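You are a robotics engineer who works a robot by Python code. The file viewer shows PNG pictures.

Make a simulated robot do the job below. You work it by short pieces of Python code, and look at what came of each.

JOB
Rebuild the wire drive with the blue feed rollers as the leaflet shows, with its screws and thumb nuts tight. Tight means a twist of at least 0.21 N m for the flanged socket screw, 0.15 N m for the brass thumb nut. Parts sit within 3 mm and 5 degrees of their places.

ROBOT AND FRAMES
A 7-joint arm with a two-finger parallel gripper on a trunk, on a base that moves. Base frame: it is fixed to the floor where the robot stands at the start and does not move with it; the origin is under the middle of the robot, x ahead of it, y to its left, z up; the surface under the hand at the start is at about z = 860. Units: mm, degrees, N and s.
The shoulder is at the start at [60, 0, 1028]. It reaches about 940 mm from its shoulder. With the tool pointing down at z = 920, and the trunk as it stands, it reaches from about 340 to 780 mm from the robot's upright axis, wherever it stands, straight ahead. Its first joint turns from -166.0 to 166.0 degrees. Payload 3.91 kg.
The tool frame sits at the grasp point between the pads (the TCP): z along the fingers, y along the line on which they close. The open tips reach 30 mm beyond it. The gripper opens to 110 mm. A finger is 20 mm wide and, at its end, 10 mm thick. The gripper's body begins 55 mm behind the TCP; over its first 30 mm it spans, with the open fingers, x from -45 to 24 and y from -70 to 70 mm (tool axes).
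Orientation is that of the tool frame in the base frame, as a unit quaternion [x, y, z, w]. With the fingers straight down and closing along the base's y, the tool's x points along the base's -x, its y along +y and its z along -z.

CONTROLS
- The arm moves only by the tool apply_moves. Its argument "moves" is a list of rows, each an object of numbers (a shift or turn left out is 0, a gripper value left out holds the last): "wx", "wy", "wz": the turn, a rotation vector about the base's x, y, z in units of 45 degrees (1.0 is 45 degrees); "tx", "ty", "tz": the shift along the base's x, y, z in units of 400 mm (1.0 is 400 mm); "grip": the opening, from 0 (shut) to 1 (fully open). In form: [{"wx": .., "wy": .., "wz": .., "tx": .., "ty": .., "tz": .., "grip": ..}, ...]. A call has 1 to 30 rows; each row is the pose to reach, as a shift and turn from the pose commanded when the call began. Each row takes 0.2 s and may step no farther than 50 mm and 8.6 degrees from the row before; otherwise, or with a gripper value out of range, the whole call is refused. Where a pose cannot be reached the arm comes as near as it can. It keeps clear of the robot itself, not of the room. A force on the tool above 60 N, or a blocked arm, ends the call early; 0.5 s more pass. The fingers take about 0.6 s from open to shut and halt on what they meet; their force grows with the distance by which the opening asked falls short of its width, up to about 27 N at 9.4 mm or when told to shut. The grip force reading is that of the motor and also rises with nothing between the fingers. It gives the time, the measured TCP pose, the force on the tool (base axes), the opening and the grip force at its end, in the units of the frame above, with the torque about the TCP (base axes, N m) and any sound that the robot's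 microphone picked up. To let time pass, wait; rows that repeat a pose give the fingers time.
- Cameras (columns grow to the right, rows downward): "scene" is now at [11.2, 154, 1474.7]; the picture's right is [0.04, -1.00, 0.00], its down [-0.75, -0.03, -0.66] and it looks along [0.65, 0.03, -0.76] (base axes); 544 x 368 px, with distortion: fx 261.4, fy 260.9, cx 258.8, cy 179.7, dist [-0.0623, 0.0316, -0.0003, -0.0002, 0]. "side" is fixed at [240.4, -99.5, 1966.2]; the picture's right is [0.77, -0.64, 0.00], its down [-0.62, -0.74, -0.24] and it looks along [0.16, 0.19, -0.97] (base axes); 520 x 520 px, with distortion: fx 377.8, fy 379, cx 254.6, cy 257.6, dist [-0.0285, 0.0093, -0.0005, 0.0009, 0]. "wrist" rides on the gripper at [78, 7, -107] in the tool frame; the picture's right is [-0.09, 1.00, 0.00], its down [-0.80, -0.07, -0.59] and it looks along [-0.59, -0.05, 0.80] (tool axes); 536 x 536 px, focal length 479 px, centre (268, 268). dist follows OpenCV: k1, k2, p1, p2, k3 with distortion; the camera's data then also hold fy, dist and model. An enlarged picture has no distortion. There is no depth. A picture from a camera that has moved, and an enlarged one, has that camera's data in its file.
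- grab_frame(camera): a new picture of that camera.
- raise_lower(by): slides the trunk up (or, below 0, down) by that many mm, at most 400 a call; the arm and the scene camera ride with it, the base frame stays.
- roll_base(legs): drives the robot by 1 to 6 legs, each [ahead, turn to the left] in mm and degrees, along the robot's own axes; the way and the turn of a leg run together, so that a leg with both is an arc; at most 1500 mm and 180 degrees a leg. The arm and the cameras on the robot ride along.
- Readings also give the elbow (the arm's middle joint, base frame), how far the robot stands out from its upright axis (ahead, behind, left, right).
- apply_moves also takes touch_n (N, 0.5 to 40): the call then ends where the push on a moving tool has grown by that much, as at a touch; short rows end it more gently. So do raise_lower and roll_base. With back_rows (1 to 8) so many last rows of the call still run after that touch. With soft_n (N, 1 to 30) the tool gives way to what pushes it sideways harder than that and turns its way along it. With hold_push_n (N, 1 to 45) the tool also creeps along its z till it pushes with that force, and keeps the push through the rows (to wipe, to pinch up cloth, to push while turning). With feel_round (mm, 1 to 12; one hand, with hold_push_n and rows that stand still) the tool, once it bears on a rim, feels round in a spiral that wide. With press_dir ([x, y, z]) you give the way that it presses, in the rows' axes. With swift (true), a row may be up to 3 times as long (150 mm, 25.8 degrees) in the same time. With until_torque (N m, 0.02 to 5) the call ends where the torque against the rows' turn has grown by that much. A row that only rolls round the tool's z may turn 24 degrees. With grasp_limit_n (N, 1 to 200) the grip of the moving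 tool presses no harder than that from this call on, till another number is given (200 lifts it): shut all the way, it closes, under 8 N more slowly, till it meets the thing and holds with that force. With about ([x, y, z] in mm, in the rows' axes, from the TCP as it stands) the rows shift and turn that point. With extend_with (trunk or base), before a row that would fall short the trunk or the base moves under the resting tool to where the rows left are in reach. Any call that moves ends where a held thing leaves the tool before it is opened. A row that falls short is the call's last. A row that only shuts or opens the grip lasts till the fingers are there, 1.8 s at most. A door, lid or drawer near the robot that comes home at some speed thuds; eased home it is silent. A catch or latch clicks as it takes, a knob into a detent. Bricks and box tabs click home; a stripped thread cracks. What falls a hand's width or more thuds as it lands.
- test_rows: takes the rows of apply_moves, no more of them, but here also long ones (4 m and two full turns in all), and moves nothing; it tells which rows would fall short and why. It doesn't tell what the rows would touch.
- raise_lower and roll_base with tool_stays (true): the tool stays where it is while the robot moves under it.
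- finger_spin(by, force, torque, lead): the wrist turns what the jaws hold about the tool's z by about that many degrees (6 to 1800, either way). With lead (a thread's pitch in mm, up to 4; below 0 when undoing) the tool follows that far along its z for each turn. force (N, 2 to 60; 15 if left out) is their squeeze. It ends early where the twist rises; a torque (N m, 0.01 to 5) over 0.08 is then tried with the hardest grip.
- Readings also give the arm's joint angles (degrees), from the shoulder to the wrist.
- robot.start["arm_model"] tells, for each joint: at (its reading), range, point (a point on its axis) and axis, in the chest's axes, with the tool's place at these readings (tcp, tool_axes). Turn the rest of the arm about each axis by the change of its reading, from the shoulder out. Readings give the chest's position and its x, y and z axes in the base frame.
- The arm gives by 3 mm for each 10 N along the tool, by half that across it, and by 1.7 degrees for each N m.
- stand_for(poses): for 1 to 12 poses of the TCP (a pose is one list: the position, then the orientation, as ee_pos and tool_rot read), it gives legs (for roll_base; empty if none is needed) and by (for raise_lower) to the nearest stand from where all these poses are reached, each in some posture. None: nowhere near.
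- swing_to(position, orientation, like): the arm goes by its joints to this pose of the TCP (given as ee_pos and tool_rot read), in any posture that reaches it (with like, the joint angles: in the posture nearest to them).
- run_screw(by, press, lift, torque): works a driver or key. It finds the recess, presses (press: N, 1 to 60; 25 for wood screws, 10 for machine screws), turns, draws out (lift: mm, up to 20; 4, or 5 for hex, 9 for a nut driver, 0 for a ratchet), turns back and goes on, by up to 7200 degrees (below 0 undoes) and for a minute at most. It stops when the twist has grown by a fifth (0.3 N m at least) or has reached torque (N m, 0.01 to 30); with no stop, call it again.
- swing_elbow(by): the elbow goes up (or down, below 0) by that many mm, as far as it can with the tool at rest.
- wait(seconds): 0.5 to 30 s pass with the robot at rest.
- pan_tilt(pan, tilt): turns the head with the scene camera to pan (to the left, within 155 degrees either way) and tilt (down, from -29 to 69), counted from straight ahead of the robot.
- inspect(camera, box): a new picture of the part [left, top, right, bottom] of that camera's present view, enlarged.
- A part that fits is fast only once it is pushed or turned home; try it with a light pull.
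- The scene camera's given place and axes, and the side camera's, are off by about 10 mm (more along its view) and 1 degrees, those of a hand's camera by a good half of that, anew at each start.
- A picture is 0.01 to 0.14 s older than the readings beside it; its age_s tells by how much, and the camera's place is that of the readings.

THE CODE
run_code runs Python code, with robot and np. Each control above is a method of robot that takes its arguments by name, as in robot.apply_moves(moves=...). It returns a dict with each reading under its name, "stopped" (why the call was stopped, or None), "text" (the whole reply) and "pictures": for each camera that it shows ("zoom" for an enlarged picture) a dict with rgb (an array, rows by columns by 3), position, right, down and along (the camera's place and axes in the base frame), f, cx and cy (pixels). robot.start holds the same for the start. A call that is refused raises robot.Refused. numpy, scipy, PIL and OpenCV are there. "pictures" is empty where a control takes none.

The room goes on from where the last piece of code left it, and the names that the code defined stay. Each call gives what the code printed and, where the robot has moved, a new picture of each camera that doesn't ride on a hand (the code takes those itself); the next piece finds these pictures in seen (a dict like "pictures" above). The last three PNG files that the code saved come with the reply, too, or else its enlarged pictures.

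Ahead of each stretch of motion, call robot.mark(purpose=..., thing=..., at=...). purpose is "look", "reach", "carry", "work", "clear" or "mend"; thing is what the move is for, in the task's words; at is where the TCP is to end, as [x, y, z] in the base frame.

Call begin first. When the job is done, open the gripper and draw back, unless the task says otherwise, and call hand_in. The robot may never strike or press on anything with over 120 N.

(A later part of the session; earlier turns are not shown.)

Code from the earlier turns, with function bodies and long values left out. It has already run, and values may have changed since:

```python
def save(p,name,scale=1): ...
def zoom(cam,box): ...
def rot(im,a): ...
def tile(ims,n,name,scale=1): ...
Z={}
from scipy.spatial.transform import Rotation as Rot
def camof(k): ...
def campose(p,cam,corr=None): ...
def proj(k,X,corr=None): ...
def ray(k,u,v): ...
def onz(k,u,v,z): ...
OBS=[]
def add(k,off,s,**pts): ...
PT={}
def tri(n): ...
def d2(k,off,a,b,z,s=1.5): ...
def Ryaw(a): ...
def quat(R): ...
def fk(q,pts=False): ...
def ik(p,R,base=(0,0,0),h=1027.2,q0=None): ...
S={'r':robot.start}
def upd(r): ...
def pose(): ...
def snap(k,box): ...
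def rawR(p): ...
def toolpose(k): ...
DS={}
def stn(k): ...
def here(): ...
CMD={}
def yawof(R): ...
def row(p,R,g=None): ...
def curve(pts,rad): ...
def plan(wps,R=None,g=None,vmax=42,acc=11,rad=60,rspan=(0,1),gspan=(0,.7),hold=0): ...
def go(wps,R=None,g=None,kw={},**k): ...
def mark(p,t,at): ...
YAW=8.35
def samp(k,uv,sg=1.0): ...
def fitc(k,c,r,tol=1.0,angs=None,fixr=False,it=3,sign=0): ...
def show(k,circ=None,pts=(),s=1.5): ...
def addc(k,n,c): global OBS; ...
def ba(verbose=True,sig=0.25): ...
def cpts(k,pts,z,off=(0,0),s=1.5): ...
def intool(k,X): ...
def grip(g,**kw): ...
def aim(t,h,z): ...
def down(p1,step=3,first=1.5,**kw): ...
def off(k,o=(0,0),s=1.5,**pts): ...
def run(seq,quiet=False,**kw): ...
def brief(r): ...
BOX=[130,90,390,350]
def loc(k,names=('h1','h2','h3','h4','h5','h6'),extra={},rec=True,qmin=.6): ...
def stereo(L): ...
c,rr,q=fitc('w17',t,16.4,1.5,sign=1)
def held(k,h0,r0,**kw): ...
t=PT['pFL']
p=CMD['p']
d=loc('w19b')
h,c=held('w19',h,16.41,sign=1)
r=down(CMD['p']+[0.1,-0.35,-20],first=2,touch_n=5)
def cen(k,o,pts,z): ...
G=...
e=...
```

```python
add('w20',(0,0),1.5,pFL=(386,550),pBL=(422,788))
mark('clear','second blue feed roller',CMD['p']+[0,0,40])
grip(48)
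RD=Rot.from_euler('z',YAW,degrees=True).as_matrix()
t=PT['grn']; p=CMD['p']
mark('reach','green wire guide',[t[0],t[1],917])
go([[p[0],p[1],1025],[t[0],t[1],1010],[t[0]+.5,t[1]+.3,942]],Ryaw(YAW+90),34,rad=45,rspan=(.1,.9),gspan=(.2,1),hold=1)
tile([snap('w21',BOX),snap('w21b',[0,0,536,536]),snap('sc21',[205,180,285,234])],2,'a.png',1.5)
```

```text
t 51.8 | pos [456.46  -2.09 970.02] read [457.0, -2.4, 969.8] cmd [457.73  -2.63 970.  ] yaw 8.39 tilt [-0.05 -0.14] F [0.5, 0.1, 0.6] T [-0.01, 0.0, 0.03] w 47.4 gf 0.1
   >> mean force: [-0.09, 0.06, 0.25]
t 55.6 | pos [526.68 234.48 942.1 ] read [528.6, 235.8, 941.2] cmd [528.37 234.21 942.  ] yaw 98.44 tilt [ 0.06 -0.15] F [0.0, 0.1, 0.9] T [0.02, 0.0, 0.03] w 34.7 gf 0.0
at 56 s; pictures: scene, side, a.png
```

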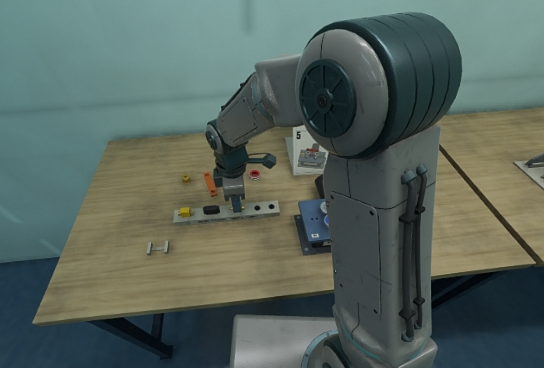

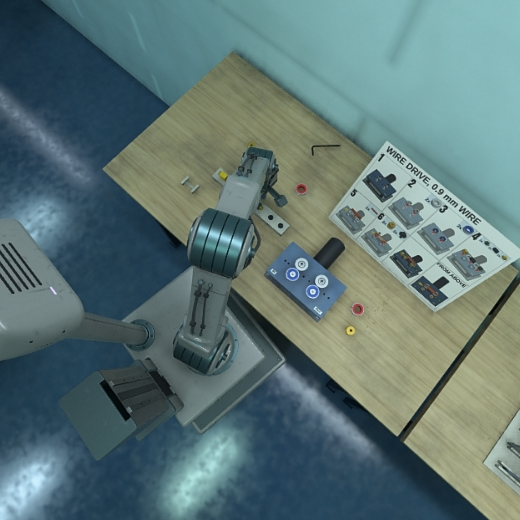

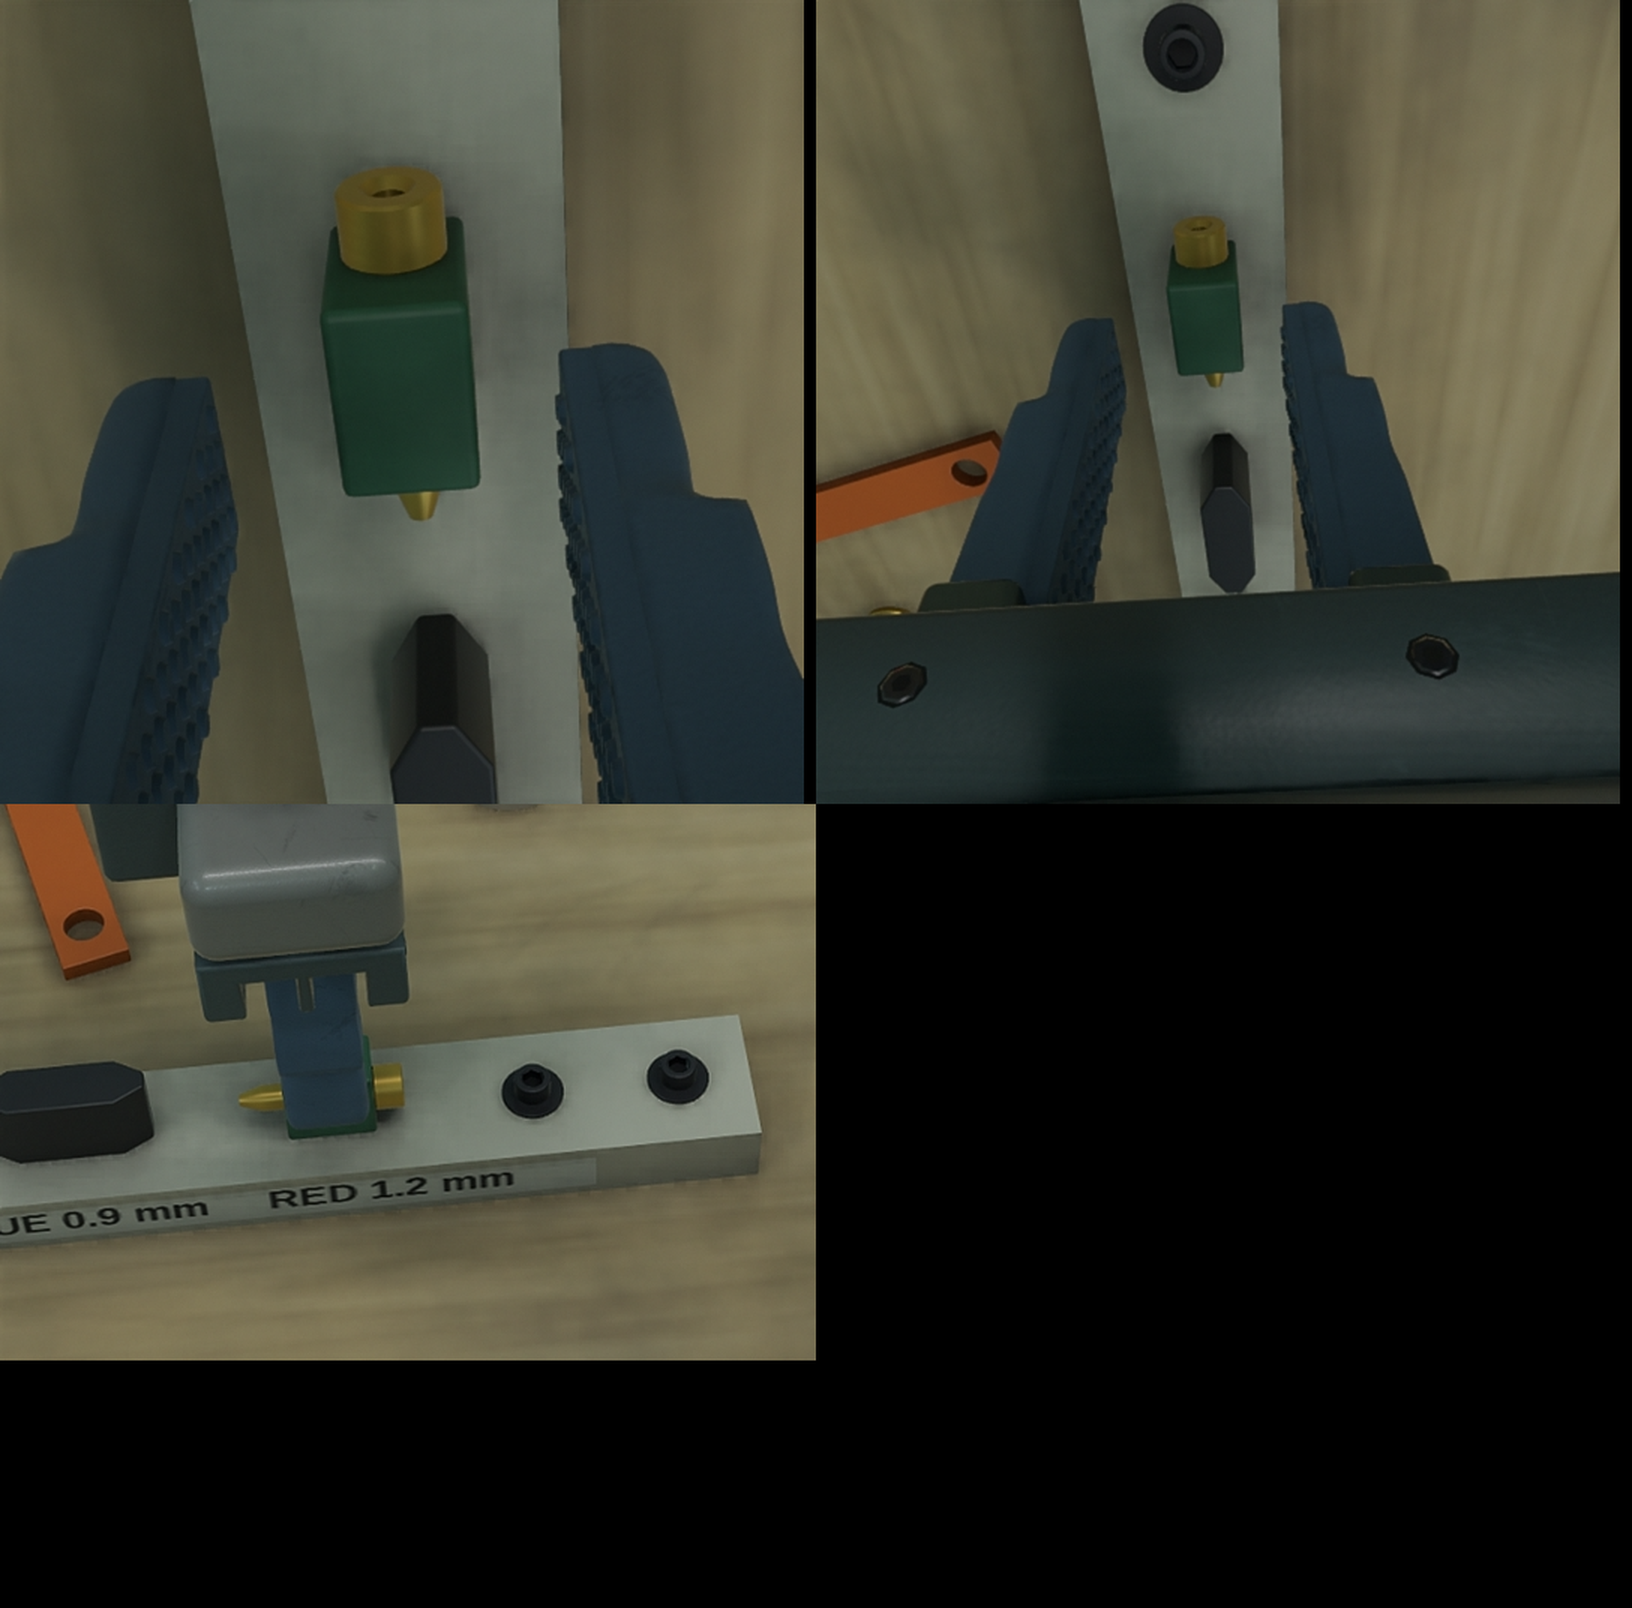

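```python
def addq(k,n,o,pts,z): addc(k,n,onz(k,*cen(k,o,pts,z),z))
for n,L in G.items():
    for k,o,pts in L: addq(k,n,o,pts,901)
addq('w21','grn',(0,0),[(320,319),(467,307),(480,486),(343,496)],901.5)
addq('w21b','blk',(816,0),[(1216,488),(1235,487),(1243,590),(1226,591)],901.5)
addq('sc20r','grn',(0,804),[(616,918),(705,911),(708,952),(618,959)],901.5)
addq('sc20r','yel',(0,804),[(90,969),(179,961),(176,1002),(84,1010)],901.5)
addq('sc20r','blk',(0,804),[(317,963),(346,947),(453,938),(481,950),(481,965),(452,980),(343,989),(315,977)],901.5)
addq('si20r','yel',(816,804),[(980,880),(1053,940),(1010,987),(935,925)],901.5)
addq('si20r','grn',(816,804),[(1417,1247),(1491,1308),(1448,1354),(1373,1293)],901.5)
OBS[:]=[o for o in OBS if not(o[0]=='si_rack' and o[1]=='yel')]
add('w21b',(816,0),1.5,s1=(1182.5,54.5),barN=(969,472.5))
ba(sig=0.6)
k='w21'; d=DS[stn(k)]; print(d,intool(k,PT['grn']-d), intool(k,onz(k,*cen(k,(0,0),[(320,319),(467,307),(480,486),(343,496)],901.5),PT['grn'][2]-d[2])))
rc=np.mean([PT[n] for n in ('rFL','rFR','rBL','rBR')],0)
for n in ('yel','blk','grn','s1','s2'): print(n,(PT[n]-rc)@RD)
dc=(PT['h3']+PT['h4'])/2
for n in ('h1','h2','h3','h4','h5','h6','pFL','pFR','pBL','pBR'): print(n,(PT[n]-dc)@RD)
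```

```text
res si_drive cFL [ 0.23 -2.77]
  res w1b grn [0.43 2.62]
{'scene': array([ 1.89, -7.71,  3.01,  0.49, -0.28,  0.74]), 'side': array([-0.89, -1.81, -3.92,  0.2 , -0.05, -0.37]), 'wrist': array([ 2.88, -5.73, -1.61,  0.44,  0.36, -0.04])} {'fw': 9.57, 'fz': 29.98, 'fb': 1.06} 0.6152411689014282
station offsets max [0.89 1.34 0.61]
{'bBL': [513.5, 65.5, 871.7], 'bFL': [419.1, 51.1, 871.0], 'barF': [667.9, 344.3, 866.2], 'barN': [602.0, 315.5, 866.2], 'blk': [516.4, 303.3, 904.2], 'blue1': [429.2, 143.5, 872.2], 'blue2': [552.4, 460.1, 872.2], 'cBL': [522.9, 71.5, 932.8], 'cBR': [552.1, -126.3, 932.8], 'cFL': [408.6, 54.8, 932.8], 'cFR': [437.5, -142.9, 932.8], 'grey1': [369.8, 546.0, 872.2], 'grey2': [730.6, 375.0, 872.2], 'grn': [526.6, 233.9, 905.0], 'h1': [469.0, 41.5, 932.9], 'h2': [470.7, 29.6, 932.8], 'h3': [478.9, -25.8, 932.8], 'h4': [481.8, -45.6, 932.8], 'h5': [489.7, -99.1, 932.8], 'h6': [492.1, -115.0, 932.8], 'nut1': [645.7, 406.7, 883.2], 'nut2': [491.3, -224.7, 883.2], 'pBL': [494.0, 2.8, 954.6], 'pBR': [504.4, -68.7, 954.7], 'pFL': [456.4, -2.8, 960.3], 'pFR': [466.9, -74.2, 960.3], 'rBL': [521.1, 410.2, 880.5], 'rBR': [563.2, 122.9, 880.5], 'rFL': [481.7, 404.5, 880.6], 'rFR': [523.8, 117.3, 880.5], 'red1': [672.9, 193.1, 872.2], 'red2': [551.0, -194.5, 872.2], 's1': [534.6, 179.5, 887.7], 's2': [540.5, 139.7, 887.7], 'yel': [505.9, 372.0, 905.6]}
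[ 0.89  0.01 -0.05] [ 0.38  1.11 37.04] [ 0.38  1.08 37.04]
yel [ -0.66 109.52  25.04]
blk [-0.28 40.04 23.67]
grn [ -0.26 -30.14  24.46]
s1 [ -0.27 -85.1    7.12]
s2 [  -0.1  -125.3     7.12]
h1 [-0.02 78.03  0.02]
h2 [-0.   66.02  0.01]
h3 [-0.   10.02  0.01]
h4 [  0.   -10.02  -0.01]
h5 [  0.07 -64.11  -0.01]
h6 [  0.17 -80.16  -0.01]
pFL [-18.84  35.97  27.45]
pFR [-18.88 -36.13  27.44]
pBL [19.12 36.07 21.79]
pBR [ 19.03 -36.15  21.83]
at 56 s; pictures: none, as the robot has not moved
```

```python
e=CMD['R']@[0.38,1.1,0]; p=CMD['p']+e; p[2]=920
go([p],acc=7,hold=1)
a=snap('w22',BOX)
r=grip(0)
tile([a,snap('w23',BOX)],2,'a.png',1.5); snap('w23b',[0,0,536,536]); save(Z['w23b'],'b.png',1.5)
```

```text
t 56.7 | pos [526.01 234.1  920.15] read [526.9, 233.7, 920.8] cmd [527.34 233.68 920.  ] yaw 98.59 tilt [ 0.08 -0.18] F [0.2, 0.1, -0.4] T [0.0, 0.01, 0.04] w 34.7 gf 0.1
t 57.3 | pos [526.08 234.27 919.92] read [527.0, 233.9, 920.5] cmd [527.34 233.68 920.  ] yaw 98.59 tilt [ 0.07 -0.2 ] F [0.6, 0.5, -0.8] T [-0.02, 0.02, -0.03] w 15.1 gf 27.5
   >> mean force: [0.17, 0.35, 0.15]
at 57 s; pictures: scene, side, a.png, b.png
```

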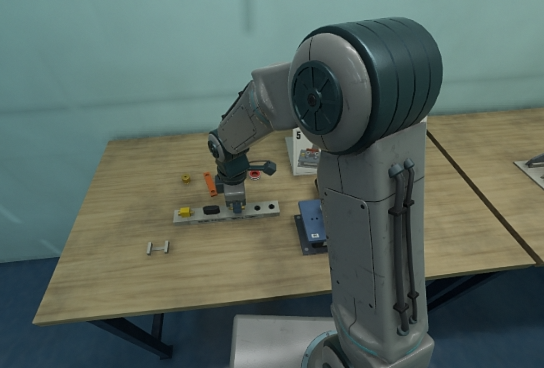

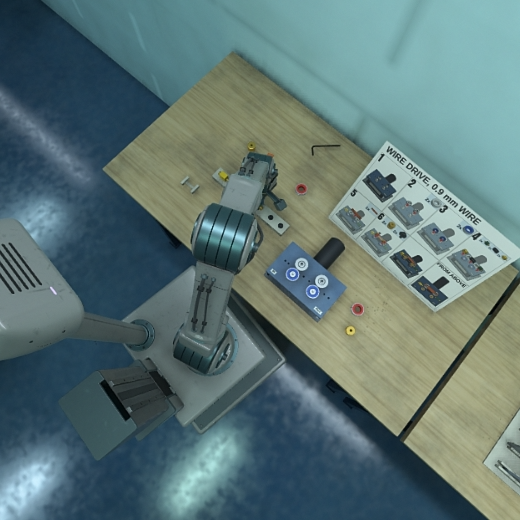

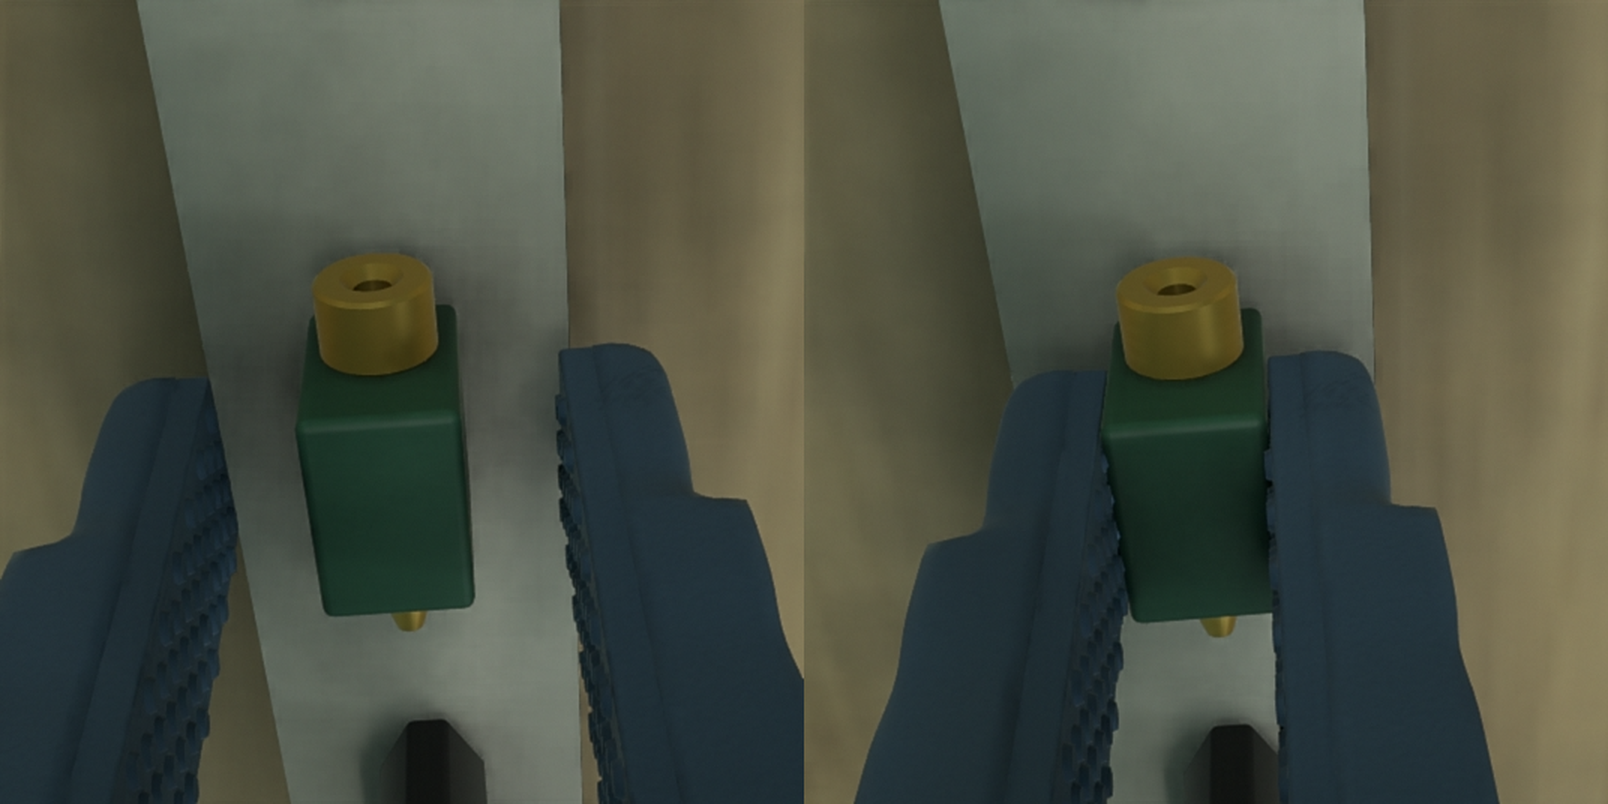

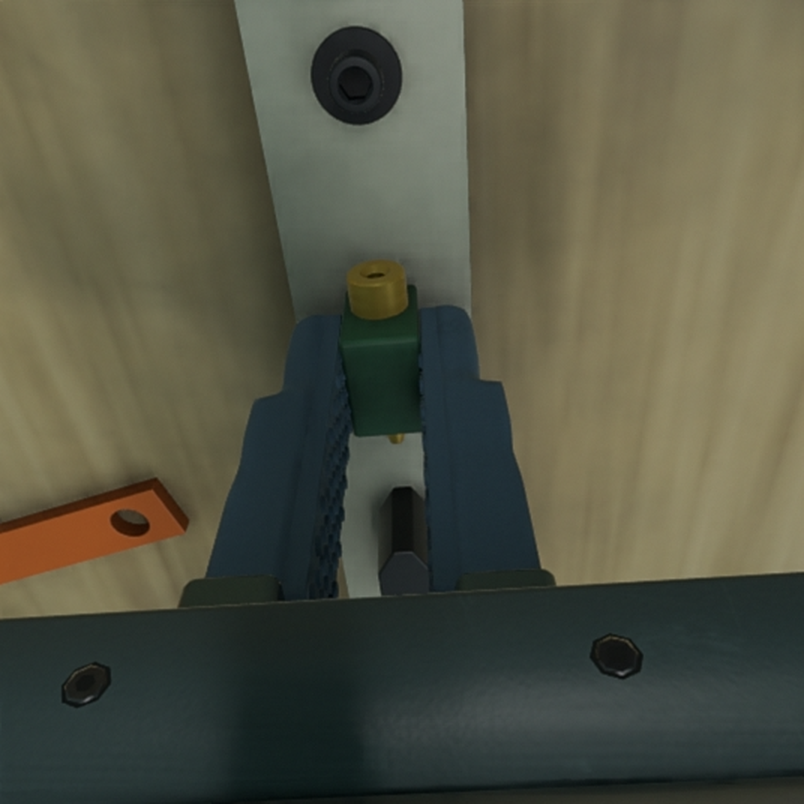

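```python
add('w23b',(0,0),1.5,s1=(355,83),barN=(130,523))
addq('w23','grn',(804,0),[(1100,433),(1267,420),(1281,612),(1129,624)],905)
def carry(pre,wps,R=None,g=None,**k):
    p0=CMD['p'].copy(); seq=[(p0+[0,0,z],CMD['R'],None) for z in pre]
    CMD['p']=seq[-1][0]; seq+=plan(wps,R,g,**k); CMD['p']=p0
    return run(seq)
t=(PT['h5']+PT['h6'])/2; p=CMD['p']; e=t+[.6,0,0]
mark('carry','green wire guide',[e[0],e[1],972])
r=carry([3,8],[[p[0],p[1],1030],[e[0],e[1],1045],[e[0],e[1],990]],rad=42,hold=1)
print(r['joint angles'])
snap('w24b',[0,0,536,536]); snap('w24',BOX); snap('sc24',[340,190,400,231])
tile([show('w24'),show('w24b',pts=[PT[n] for n in ('pFR','pBR','cFR','cBR','h4','h3','pFL','pBL')]),show('sc24',pts=[PT['h5'],PT['h6']]),show('w23')],2,'a.png')
```

```text
t 61.2 | pos [ 490.7  -107.54  990.01] read [490.5, -106.2, 989.3] cmd [ 491.51 -107.05  990.  ] yaw 98.43 tilt [ 0.12 -0.21] F [0.2, 0.5, 0.2] T [-0.01, -0.04, 0.02] w 15.0 gf 27.0
[8.3, 4.8, -9.8, 127.8, 1.0, 47.4, -117.1]
at 61 s; pictures: scene, side, a.png
```

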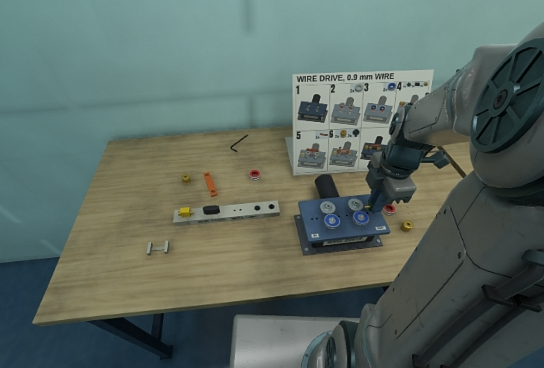

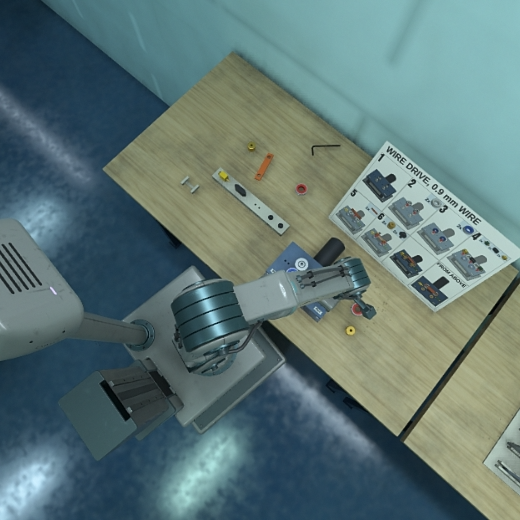

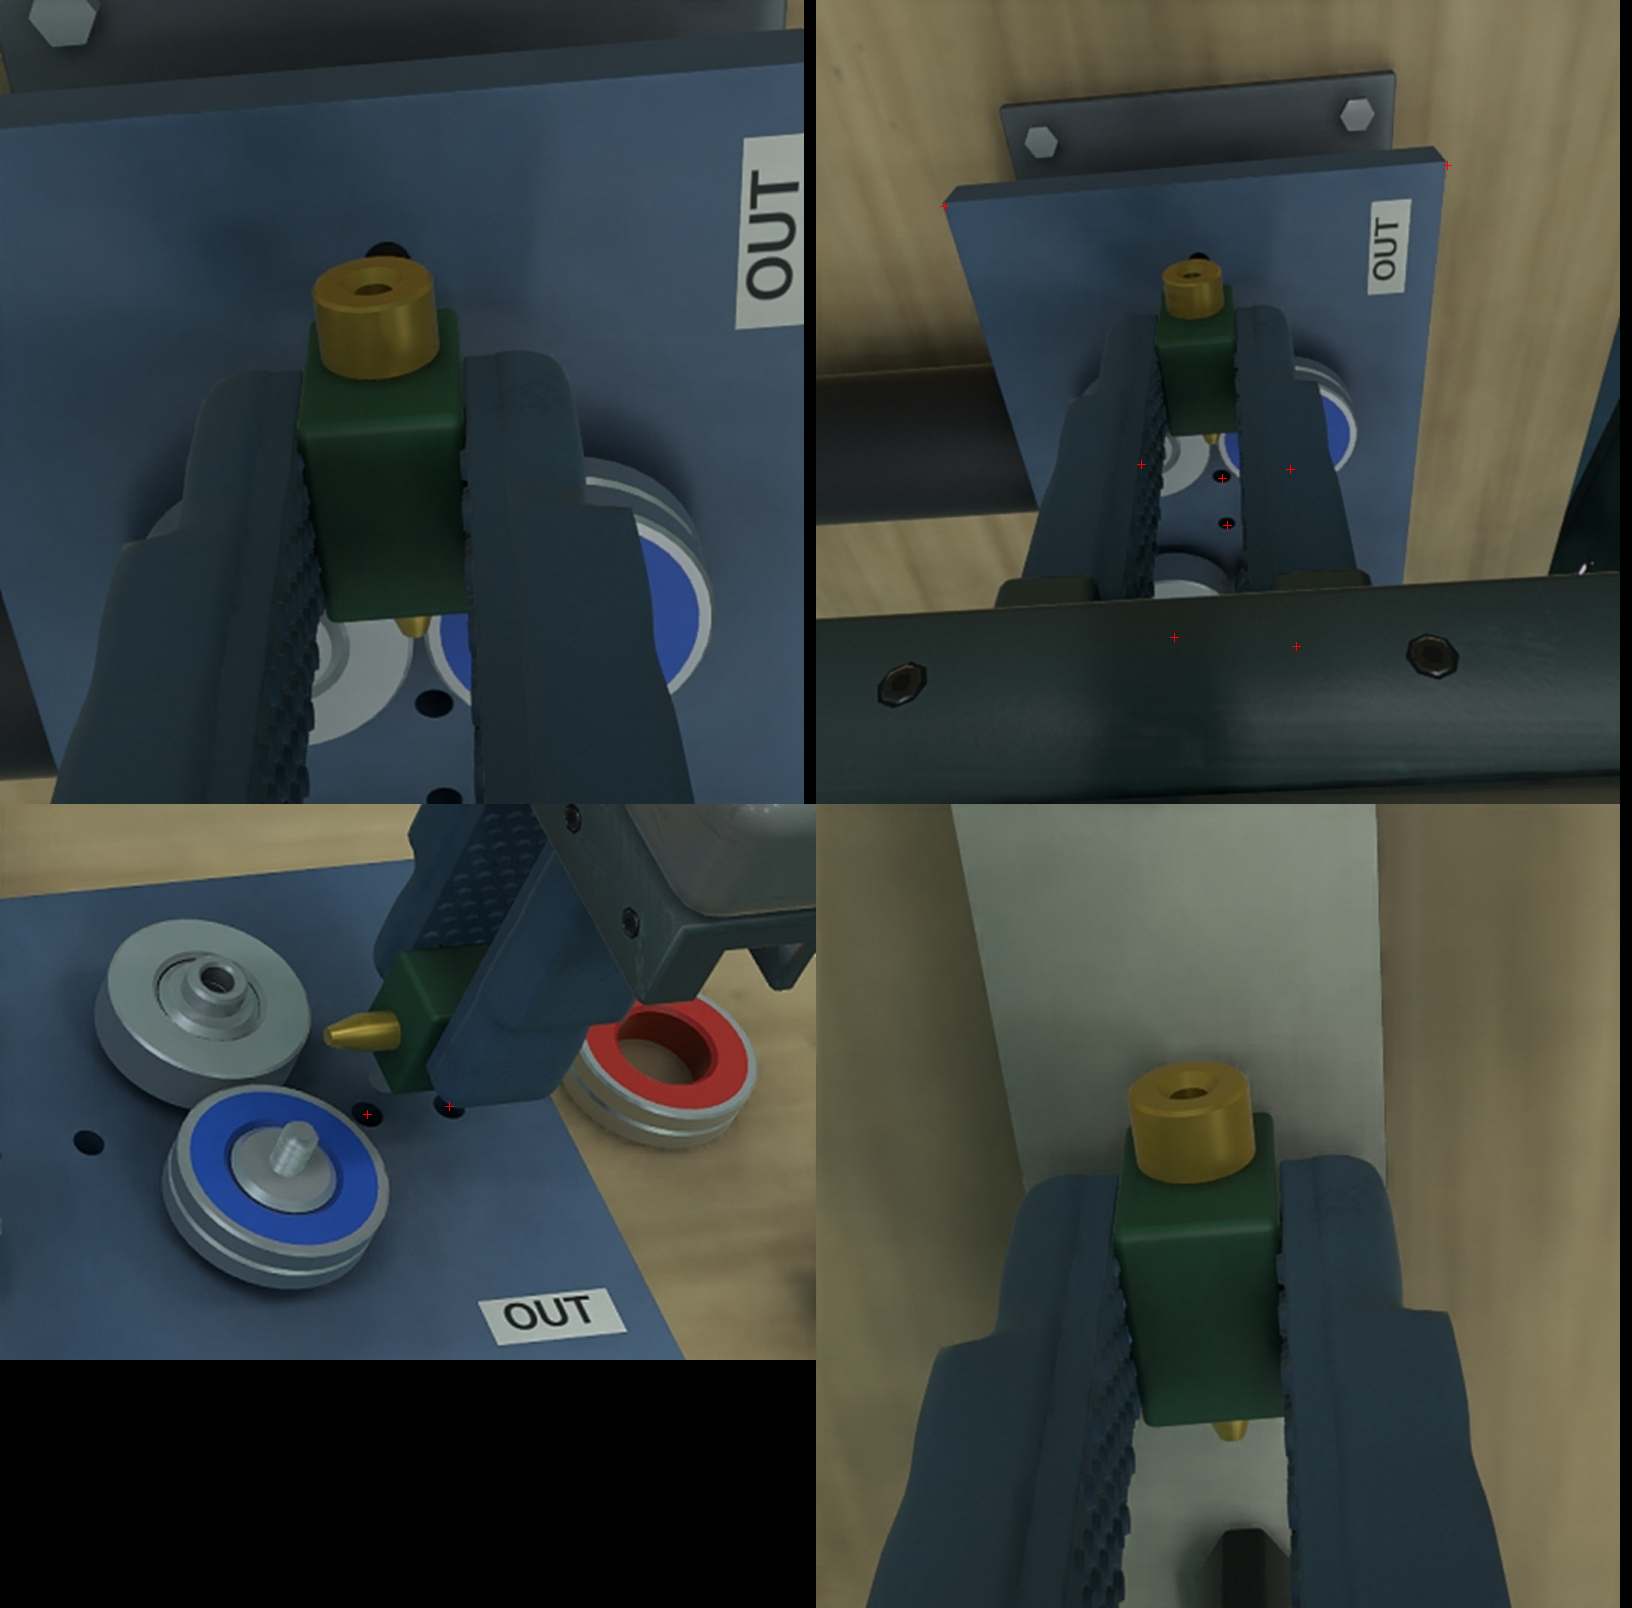

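```python
add('w24b',(816,0),1.5,cBR=(943,204),cFR=(1447,161),h3=(1227,523.5)); add('w24',(0,0),1.5,h4=(434,703))
c,rr,q=fitc('w24',PT['h6'],2.76,1.2,angs=np.arange(-150,-15,4),fixr=True,sign=1); print(c-PT['h6'],q); addc('w24','h6',c)
snap('sc24r',[222,188,282,229])
for n,s in (('rg1',8),('rg2',-8)):
    X=PT['grn']+RD@[0,s,0]; X[2]=PT['rFL'][2]; c,rr,q=fitc('sc24r',X,3,1.5,sign=1,it=4); print(n,(c-X)@RD,rr,q)
ba(sig=0.6)
d=DS[stn('w24')]; h=intool('w23',PT['grn']-DS[stn('w23')]); print(d,h)
p,R=toolpose('w24'); X=p+d+R@(h+[0,0,30]); t=(PT['h5']+PT['h6'])/2; print('err',t-X,(t-X)@RD)
pins=[X+RD@[0,s,-2] for s in (8,-8)]
tile([show('sc24r',pts=[PT['s1'],PT['s2'],PT['rFR']],s=2),show('sc24',[(q,2.5) for q in pins],[X+RD@[sx*8,12,sz] for sx in (1,-1) for sz in (6,30)],s=2)],1,'a.png')
```

```text
[ 0.04 -0.77  0.  ] 1.0
rg1 [0.09 0.36 0.  ] 3.03 0.88
rg2 [0.11 0.33 0.  ] 3.0 0.83
  res si_drive cFL [ 0.23 -2.79]
  res w1b grn [0.32 2.51]
{'scene': array([ 1.94, -7.55,  2.8 ,  0.5 , -0.29,  0.74]), 'side': array([-0.67, -1.63, -4.17,  0.21, -0.06, -0.38]), 'wrist': array([ 2.83, -5.75, -1.64,  0.43,  0.38, -0.04])} {'fw': 9.57, 'fz': 29.97, 'fb': 1.06} 0.6145551355809911
station offsets max [0.85 1.38 0.63]
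{'bBL': [513.5, 65.5, 871.6], 'bFL': [419.1, 51.1, 870.9], 'barF': [667.7, 344.4, 866.5], 'barN': [601.8, 315.5, 866.5], 'blk': [516.3, 303.3, 904.4], 'blue1': [429.1, 143.5, 872.3], 'blue2': [552.3, 460.1, 872.3], 'cBL': [522.9, 71.5, 932.7], 'cBR': [552.2, -126.3, 932.8], 'cFL': [408.6, 54.8, 932.7], 'cFR': [437.5, -143.1, 932.8], 'grey1': [369.7, 546.1, 872.3], 'grey2': [730.5, 375.0, 872.3], 'grn': [526.5, 233.9, 905.2], 'h1': [469.0, 41.5, 932.8], 'h2': [470.7, 29.6, 932.8], 'h3': [478.9, -25.8, 932.8], 'h4': [481.8, -45.7, 932.7], 'h5': [489.7, -99.2, 932.8], 'h6': [492.1, -115.0, 932.8], 'nut1': [645.8, 406.8, 883.2], 'nut2': [491.4, -224.7, 883.2], 'pBL': [494.0, 2.7, 954.6], 'pBR': [504.4, -68.8, 954.6], 'pFL': [456.5, -2.9, 960.2], 'pFR': [466.9, -74.3, 960.2], 'rBL': [521.1, 410.3, 880.5], 'rBR': [563.2, 122.9, 880.5], 'rFL': [481.7, 404.5, 880.5], 'rFR': [523.8, 117.3, 880.5], 'red1': [672.9, 193.2, 872.3], 'red2': [551.0, -194.5, 872.3], 's1': [534.6, 179.5, 887.6], 's2': [540.6, 139.7, 887.6], 'yel': [505.8, 372.0, 905.7]}
[-0.16  0.61  0.28] [-0.13 -0.04 14.58]
err [  0.25  -0.15 -12.92] [  0.23  -0.19 -12.92]
at 61 s; pictures: a.png
```

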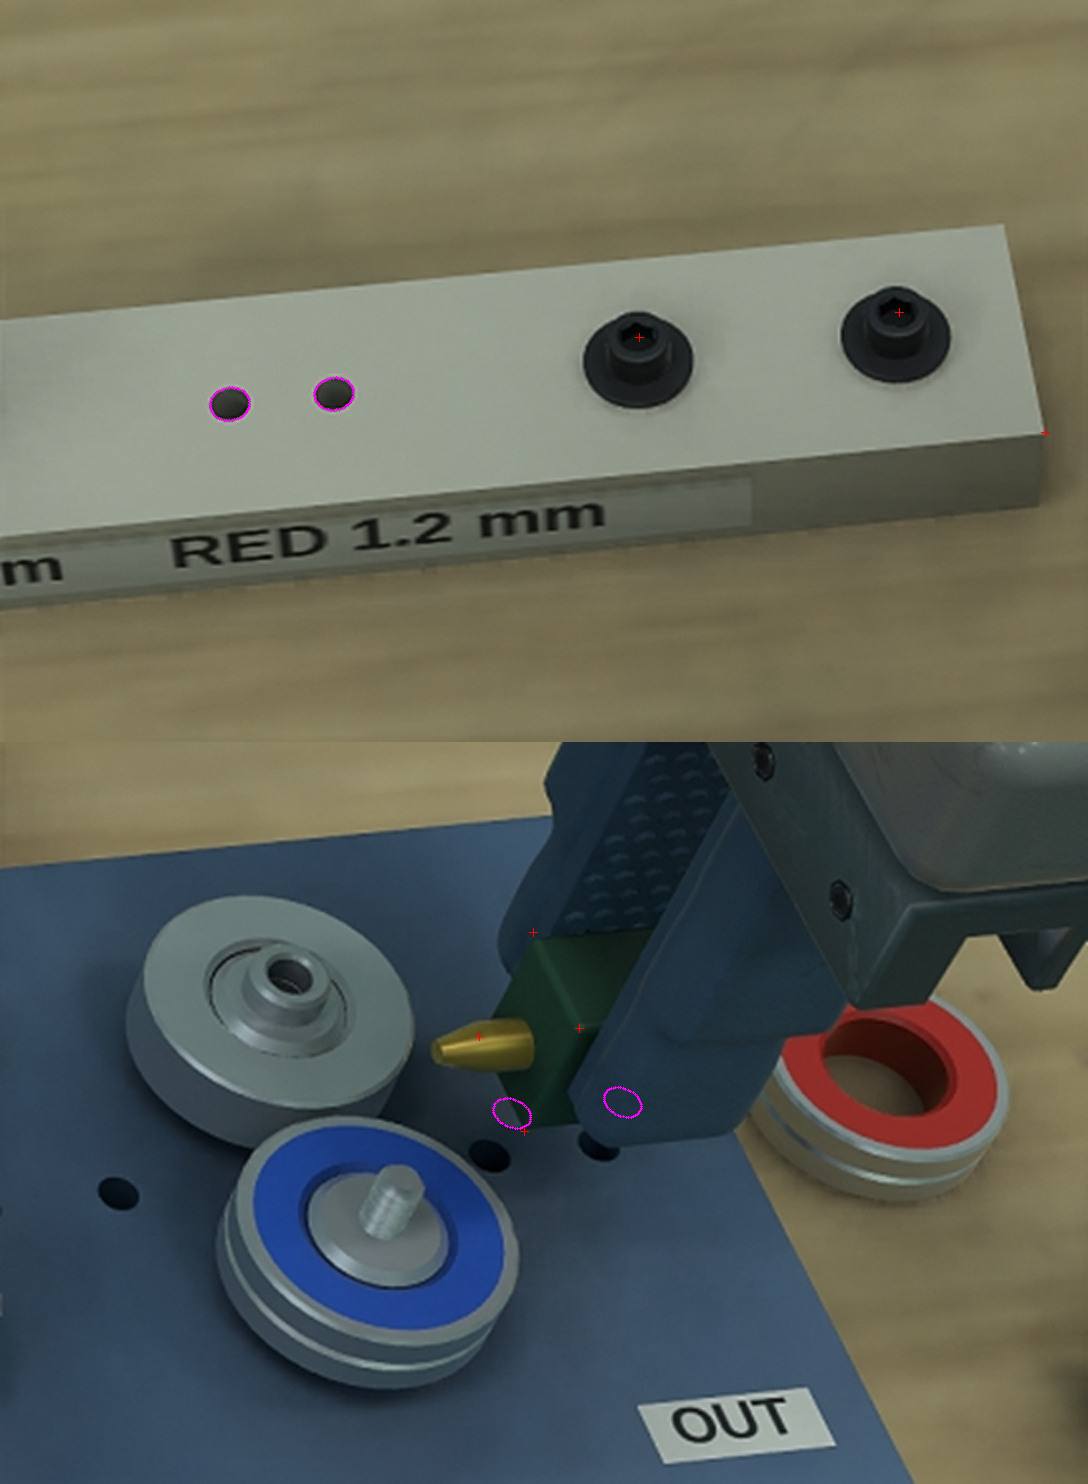

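```python
r=down(CMD['p']+[0.35,-0.2,-20],first=2,touch_n=6)
tile([snap('w25',BOX),snap('sc25',[340,190,400,231])],2,'a.png',1.5)
```

```text
t 63.4 | pos [ 490.75 -107.57  971.18] read [490.9, -107.8, 971.0] cmd [ 491.86 -107.25  971.08] yaw 98.57 tilt [ 0.04 -0.38] F [1.4, 0.8, -0.9] T [-0.12, -0.07, 0.02] w 15.0 gf 27.4
   >> heard: snap
   >> stopped in row 7: the force on the tool changed by as much as was asked; the commanded pose now lies on the row's line, as far along as the tool got
at 63 s; pictures: scene, side, a.png
```

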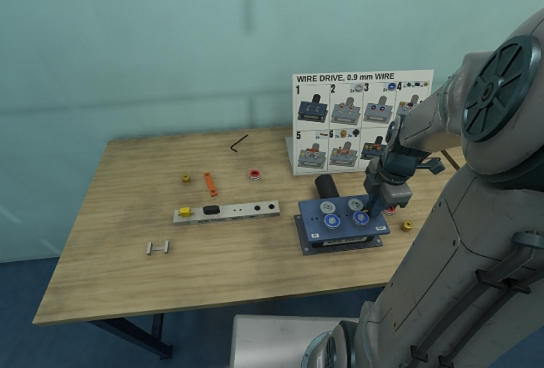

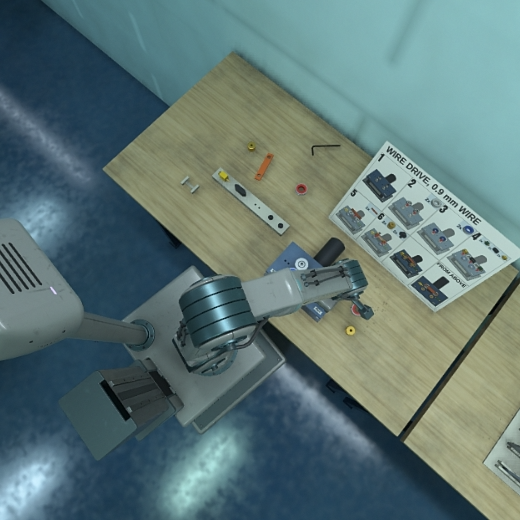

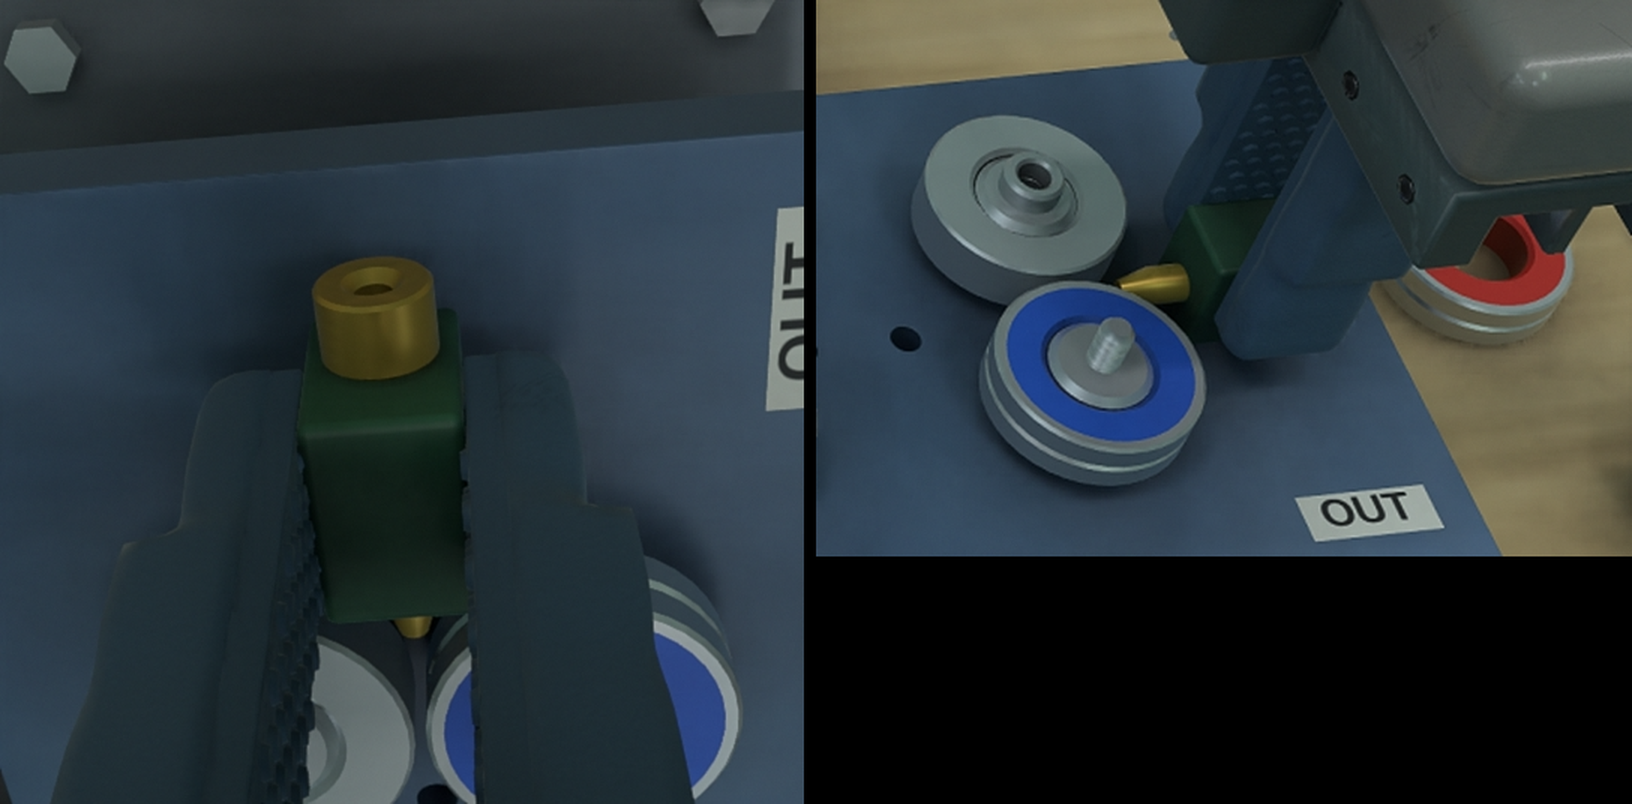

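```python
def pull(dz=1.2):
    p=CMD['p']+[0,0,dz]; return run([(p,CMD['R'],None)]*4)
mark('work','green wire guide',CMD['p']+[0,0,1])
r=pull()
tile([Z['w25']['rgb'],snap('w26',BOX)],2,'a.png',1.5)
```

```text
t 64.2 | pos [ 490.72 -107.62  971.19] read [490.9, -107.9, 971.0] cmd [ 491.86 -107.25  972.28] yaw 98.62 tilt [ 0.05 -0.3 ] F [-0.5, 1.1, -6.0] T [-0.25, -0.03, 0.05] w 15.0 gf 27.3
   >> mean force: [-0.56, 0.98, -5.19]
at 64 s; pictures: scene, side, a.png
```

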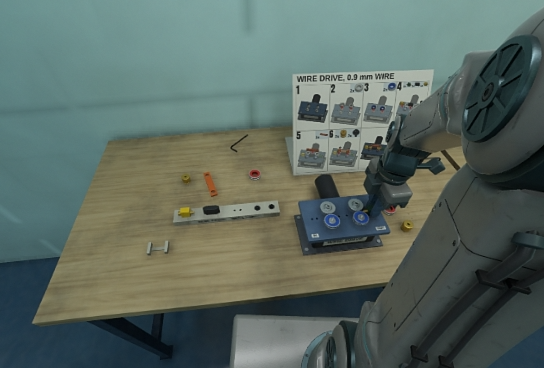

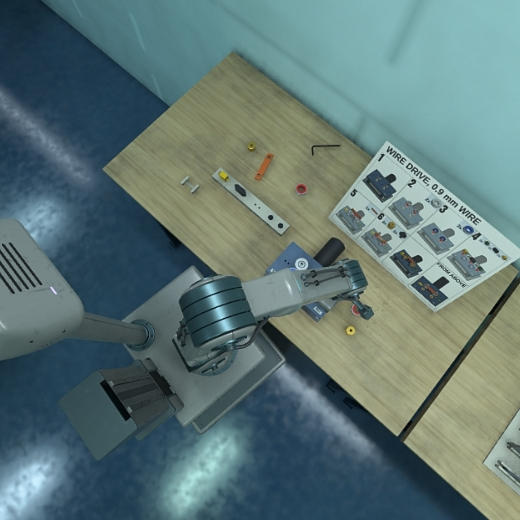

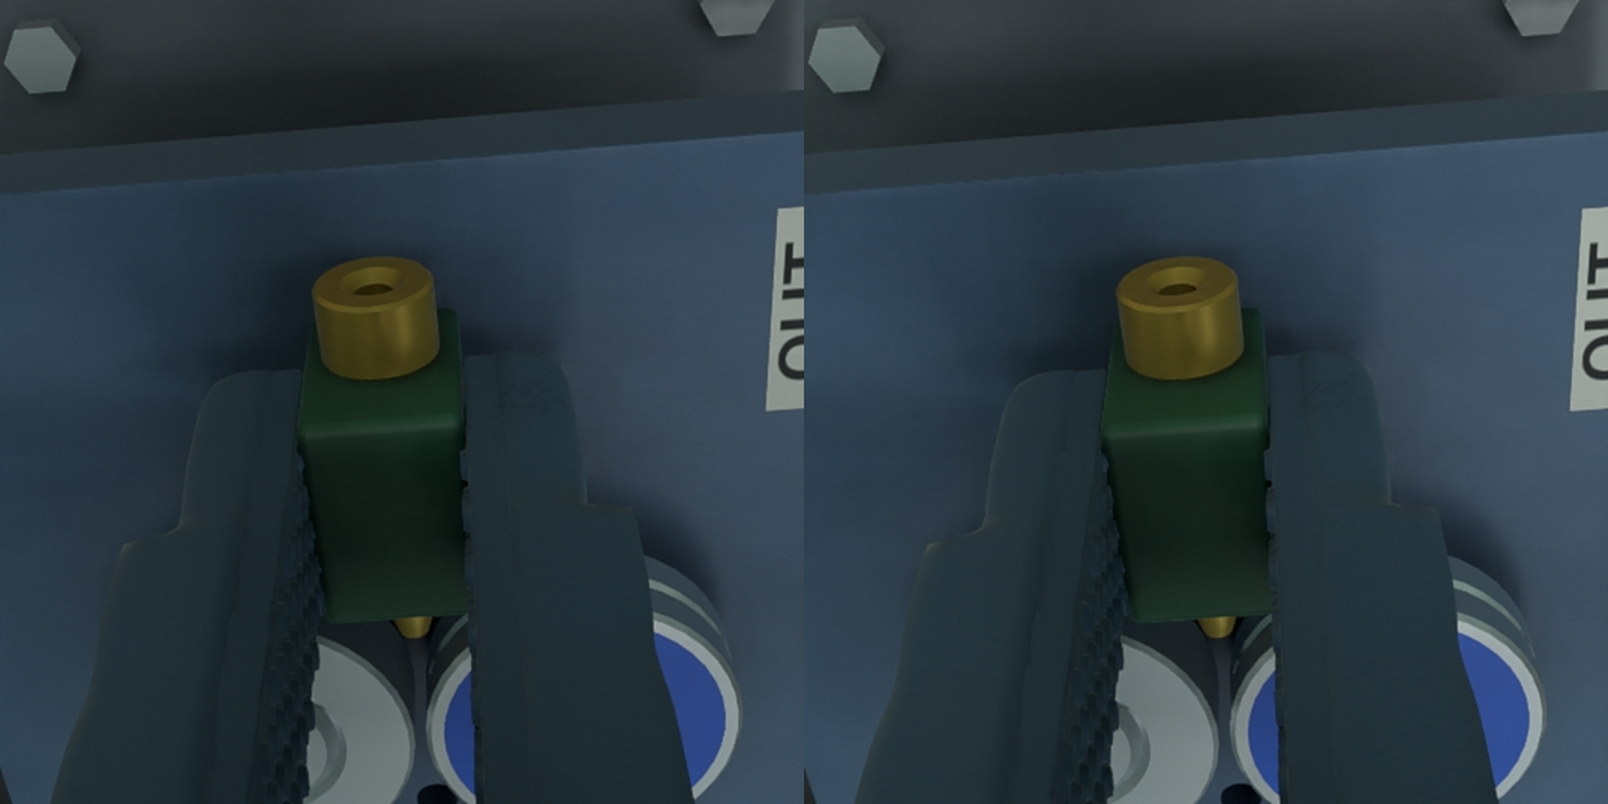

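```python
mark('clear','green wire guide',CMD['p']+[0,0,40])
grip(32)
t=PT['blk']; p=CMD['p']
mark('reach','black centre guide',[t[0],t[1],920])
go([[p[0],p[1],1030],[t[0]+.8,t[1],1000],[t[0]+.8,t[1]-.2,920.5]],rad=42,hold=1)
snap('w27',BOX); snap('w27b',[0,0,536,536])
tile([show('w27',pts=[t]),show('w27b',pts=[PT['yel'],PT['barN'],PT['rFL'],PT['rBL']])],2,'a.png')
```

```text
t 65.2 | pos [ 490.82 -107.66  971.26] read [491.0, -107.9, 971.0] cmd [ 491.86 -107.25  972.28] yaw 98.62 tilt [ 0.11 -0.32] F [0.4, 0.0, 0.6] T [0.01, -0.02, 0.01] w 31.8 gf 0.0
   >> mean force: [-0.45, 0.71, -0.13]
t 69.0 | pos [515.71 304.4  921.03] read [517.4, 303.9, 920.3] cmd [517.07 303.1  920.5 ] yaw 98.56 tilt [0.17 0.03] F [0.0, 0.0, -0.6] T [-0.01, -0.01, 0.02] w 31.8 gf 0.1
at 69 s; pictures: scene, side, a.png
```

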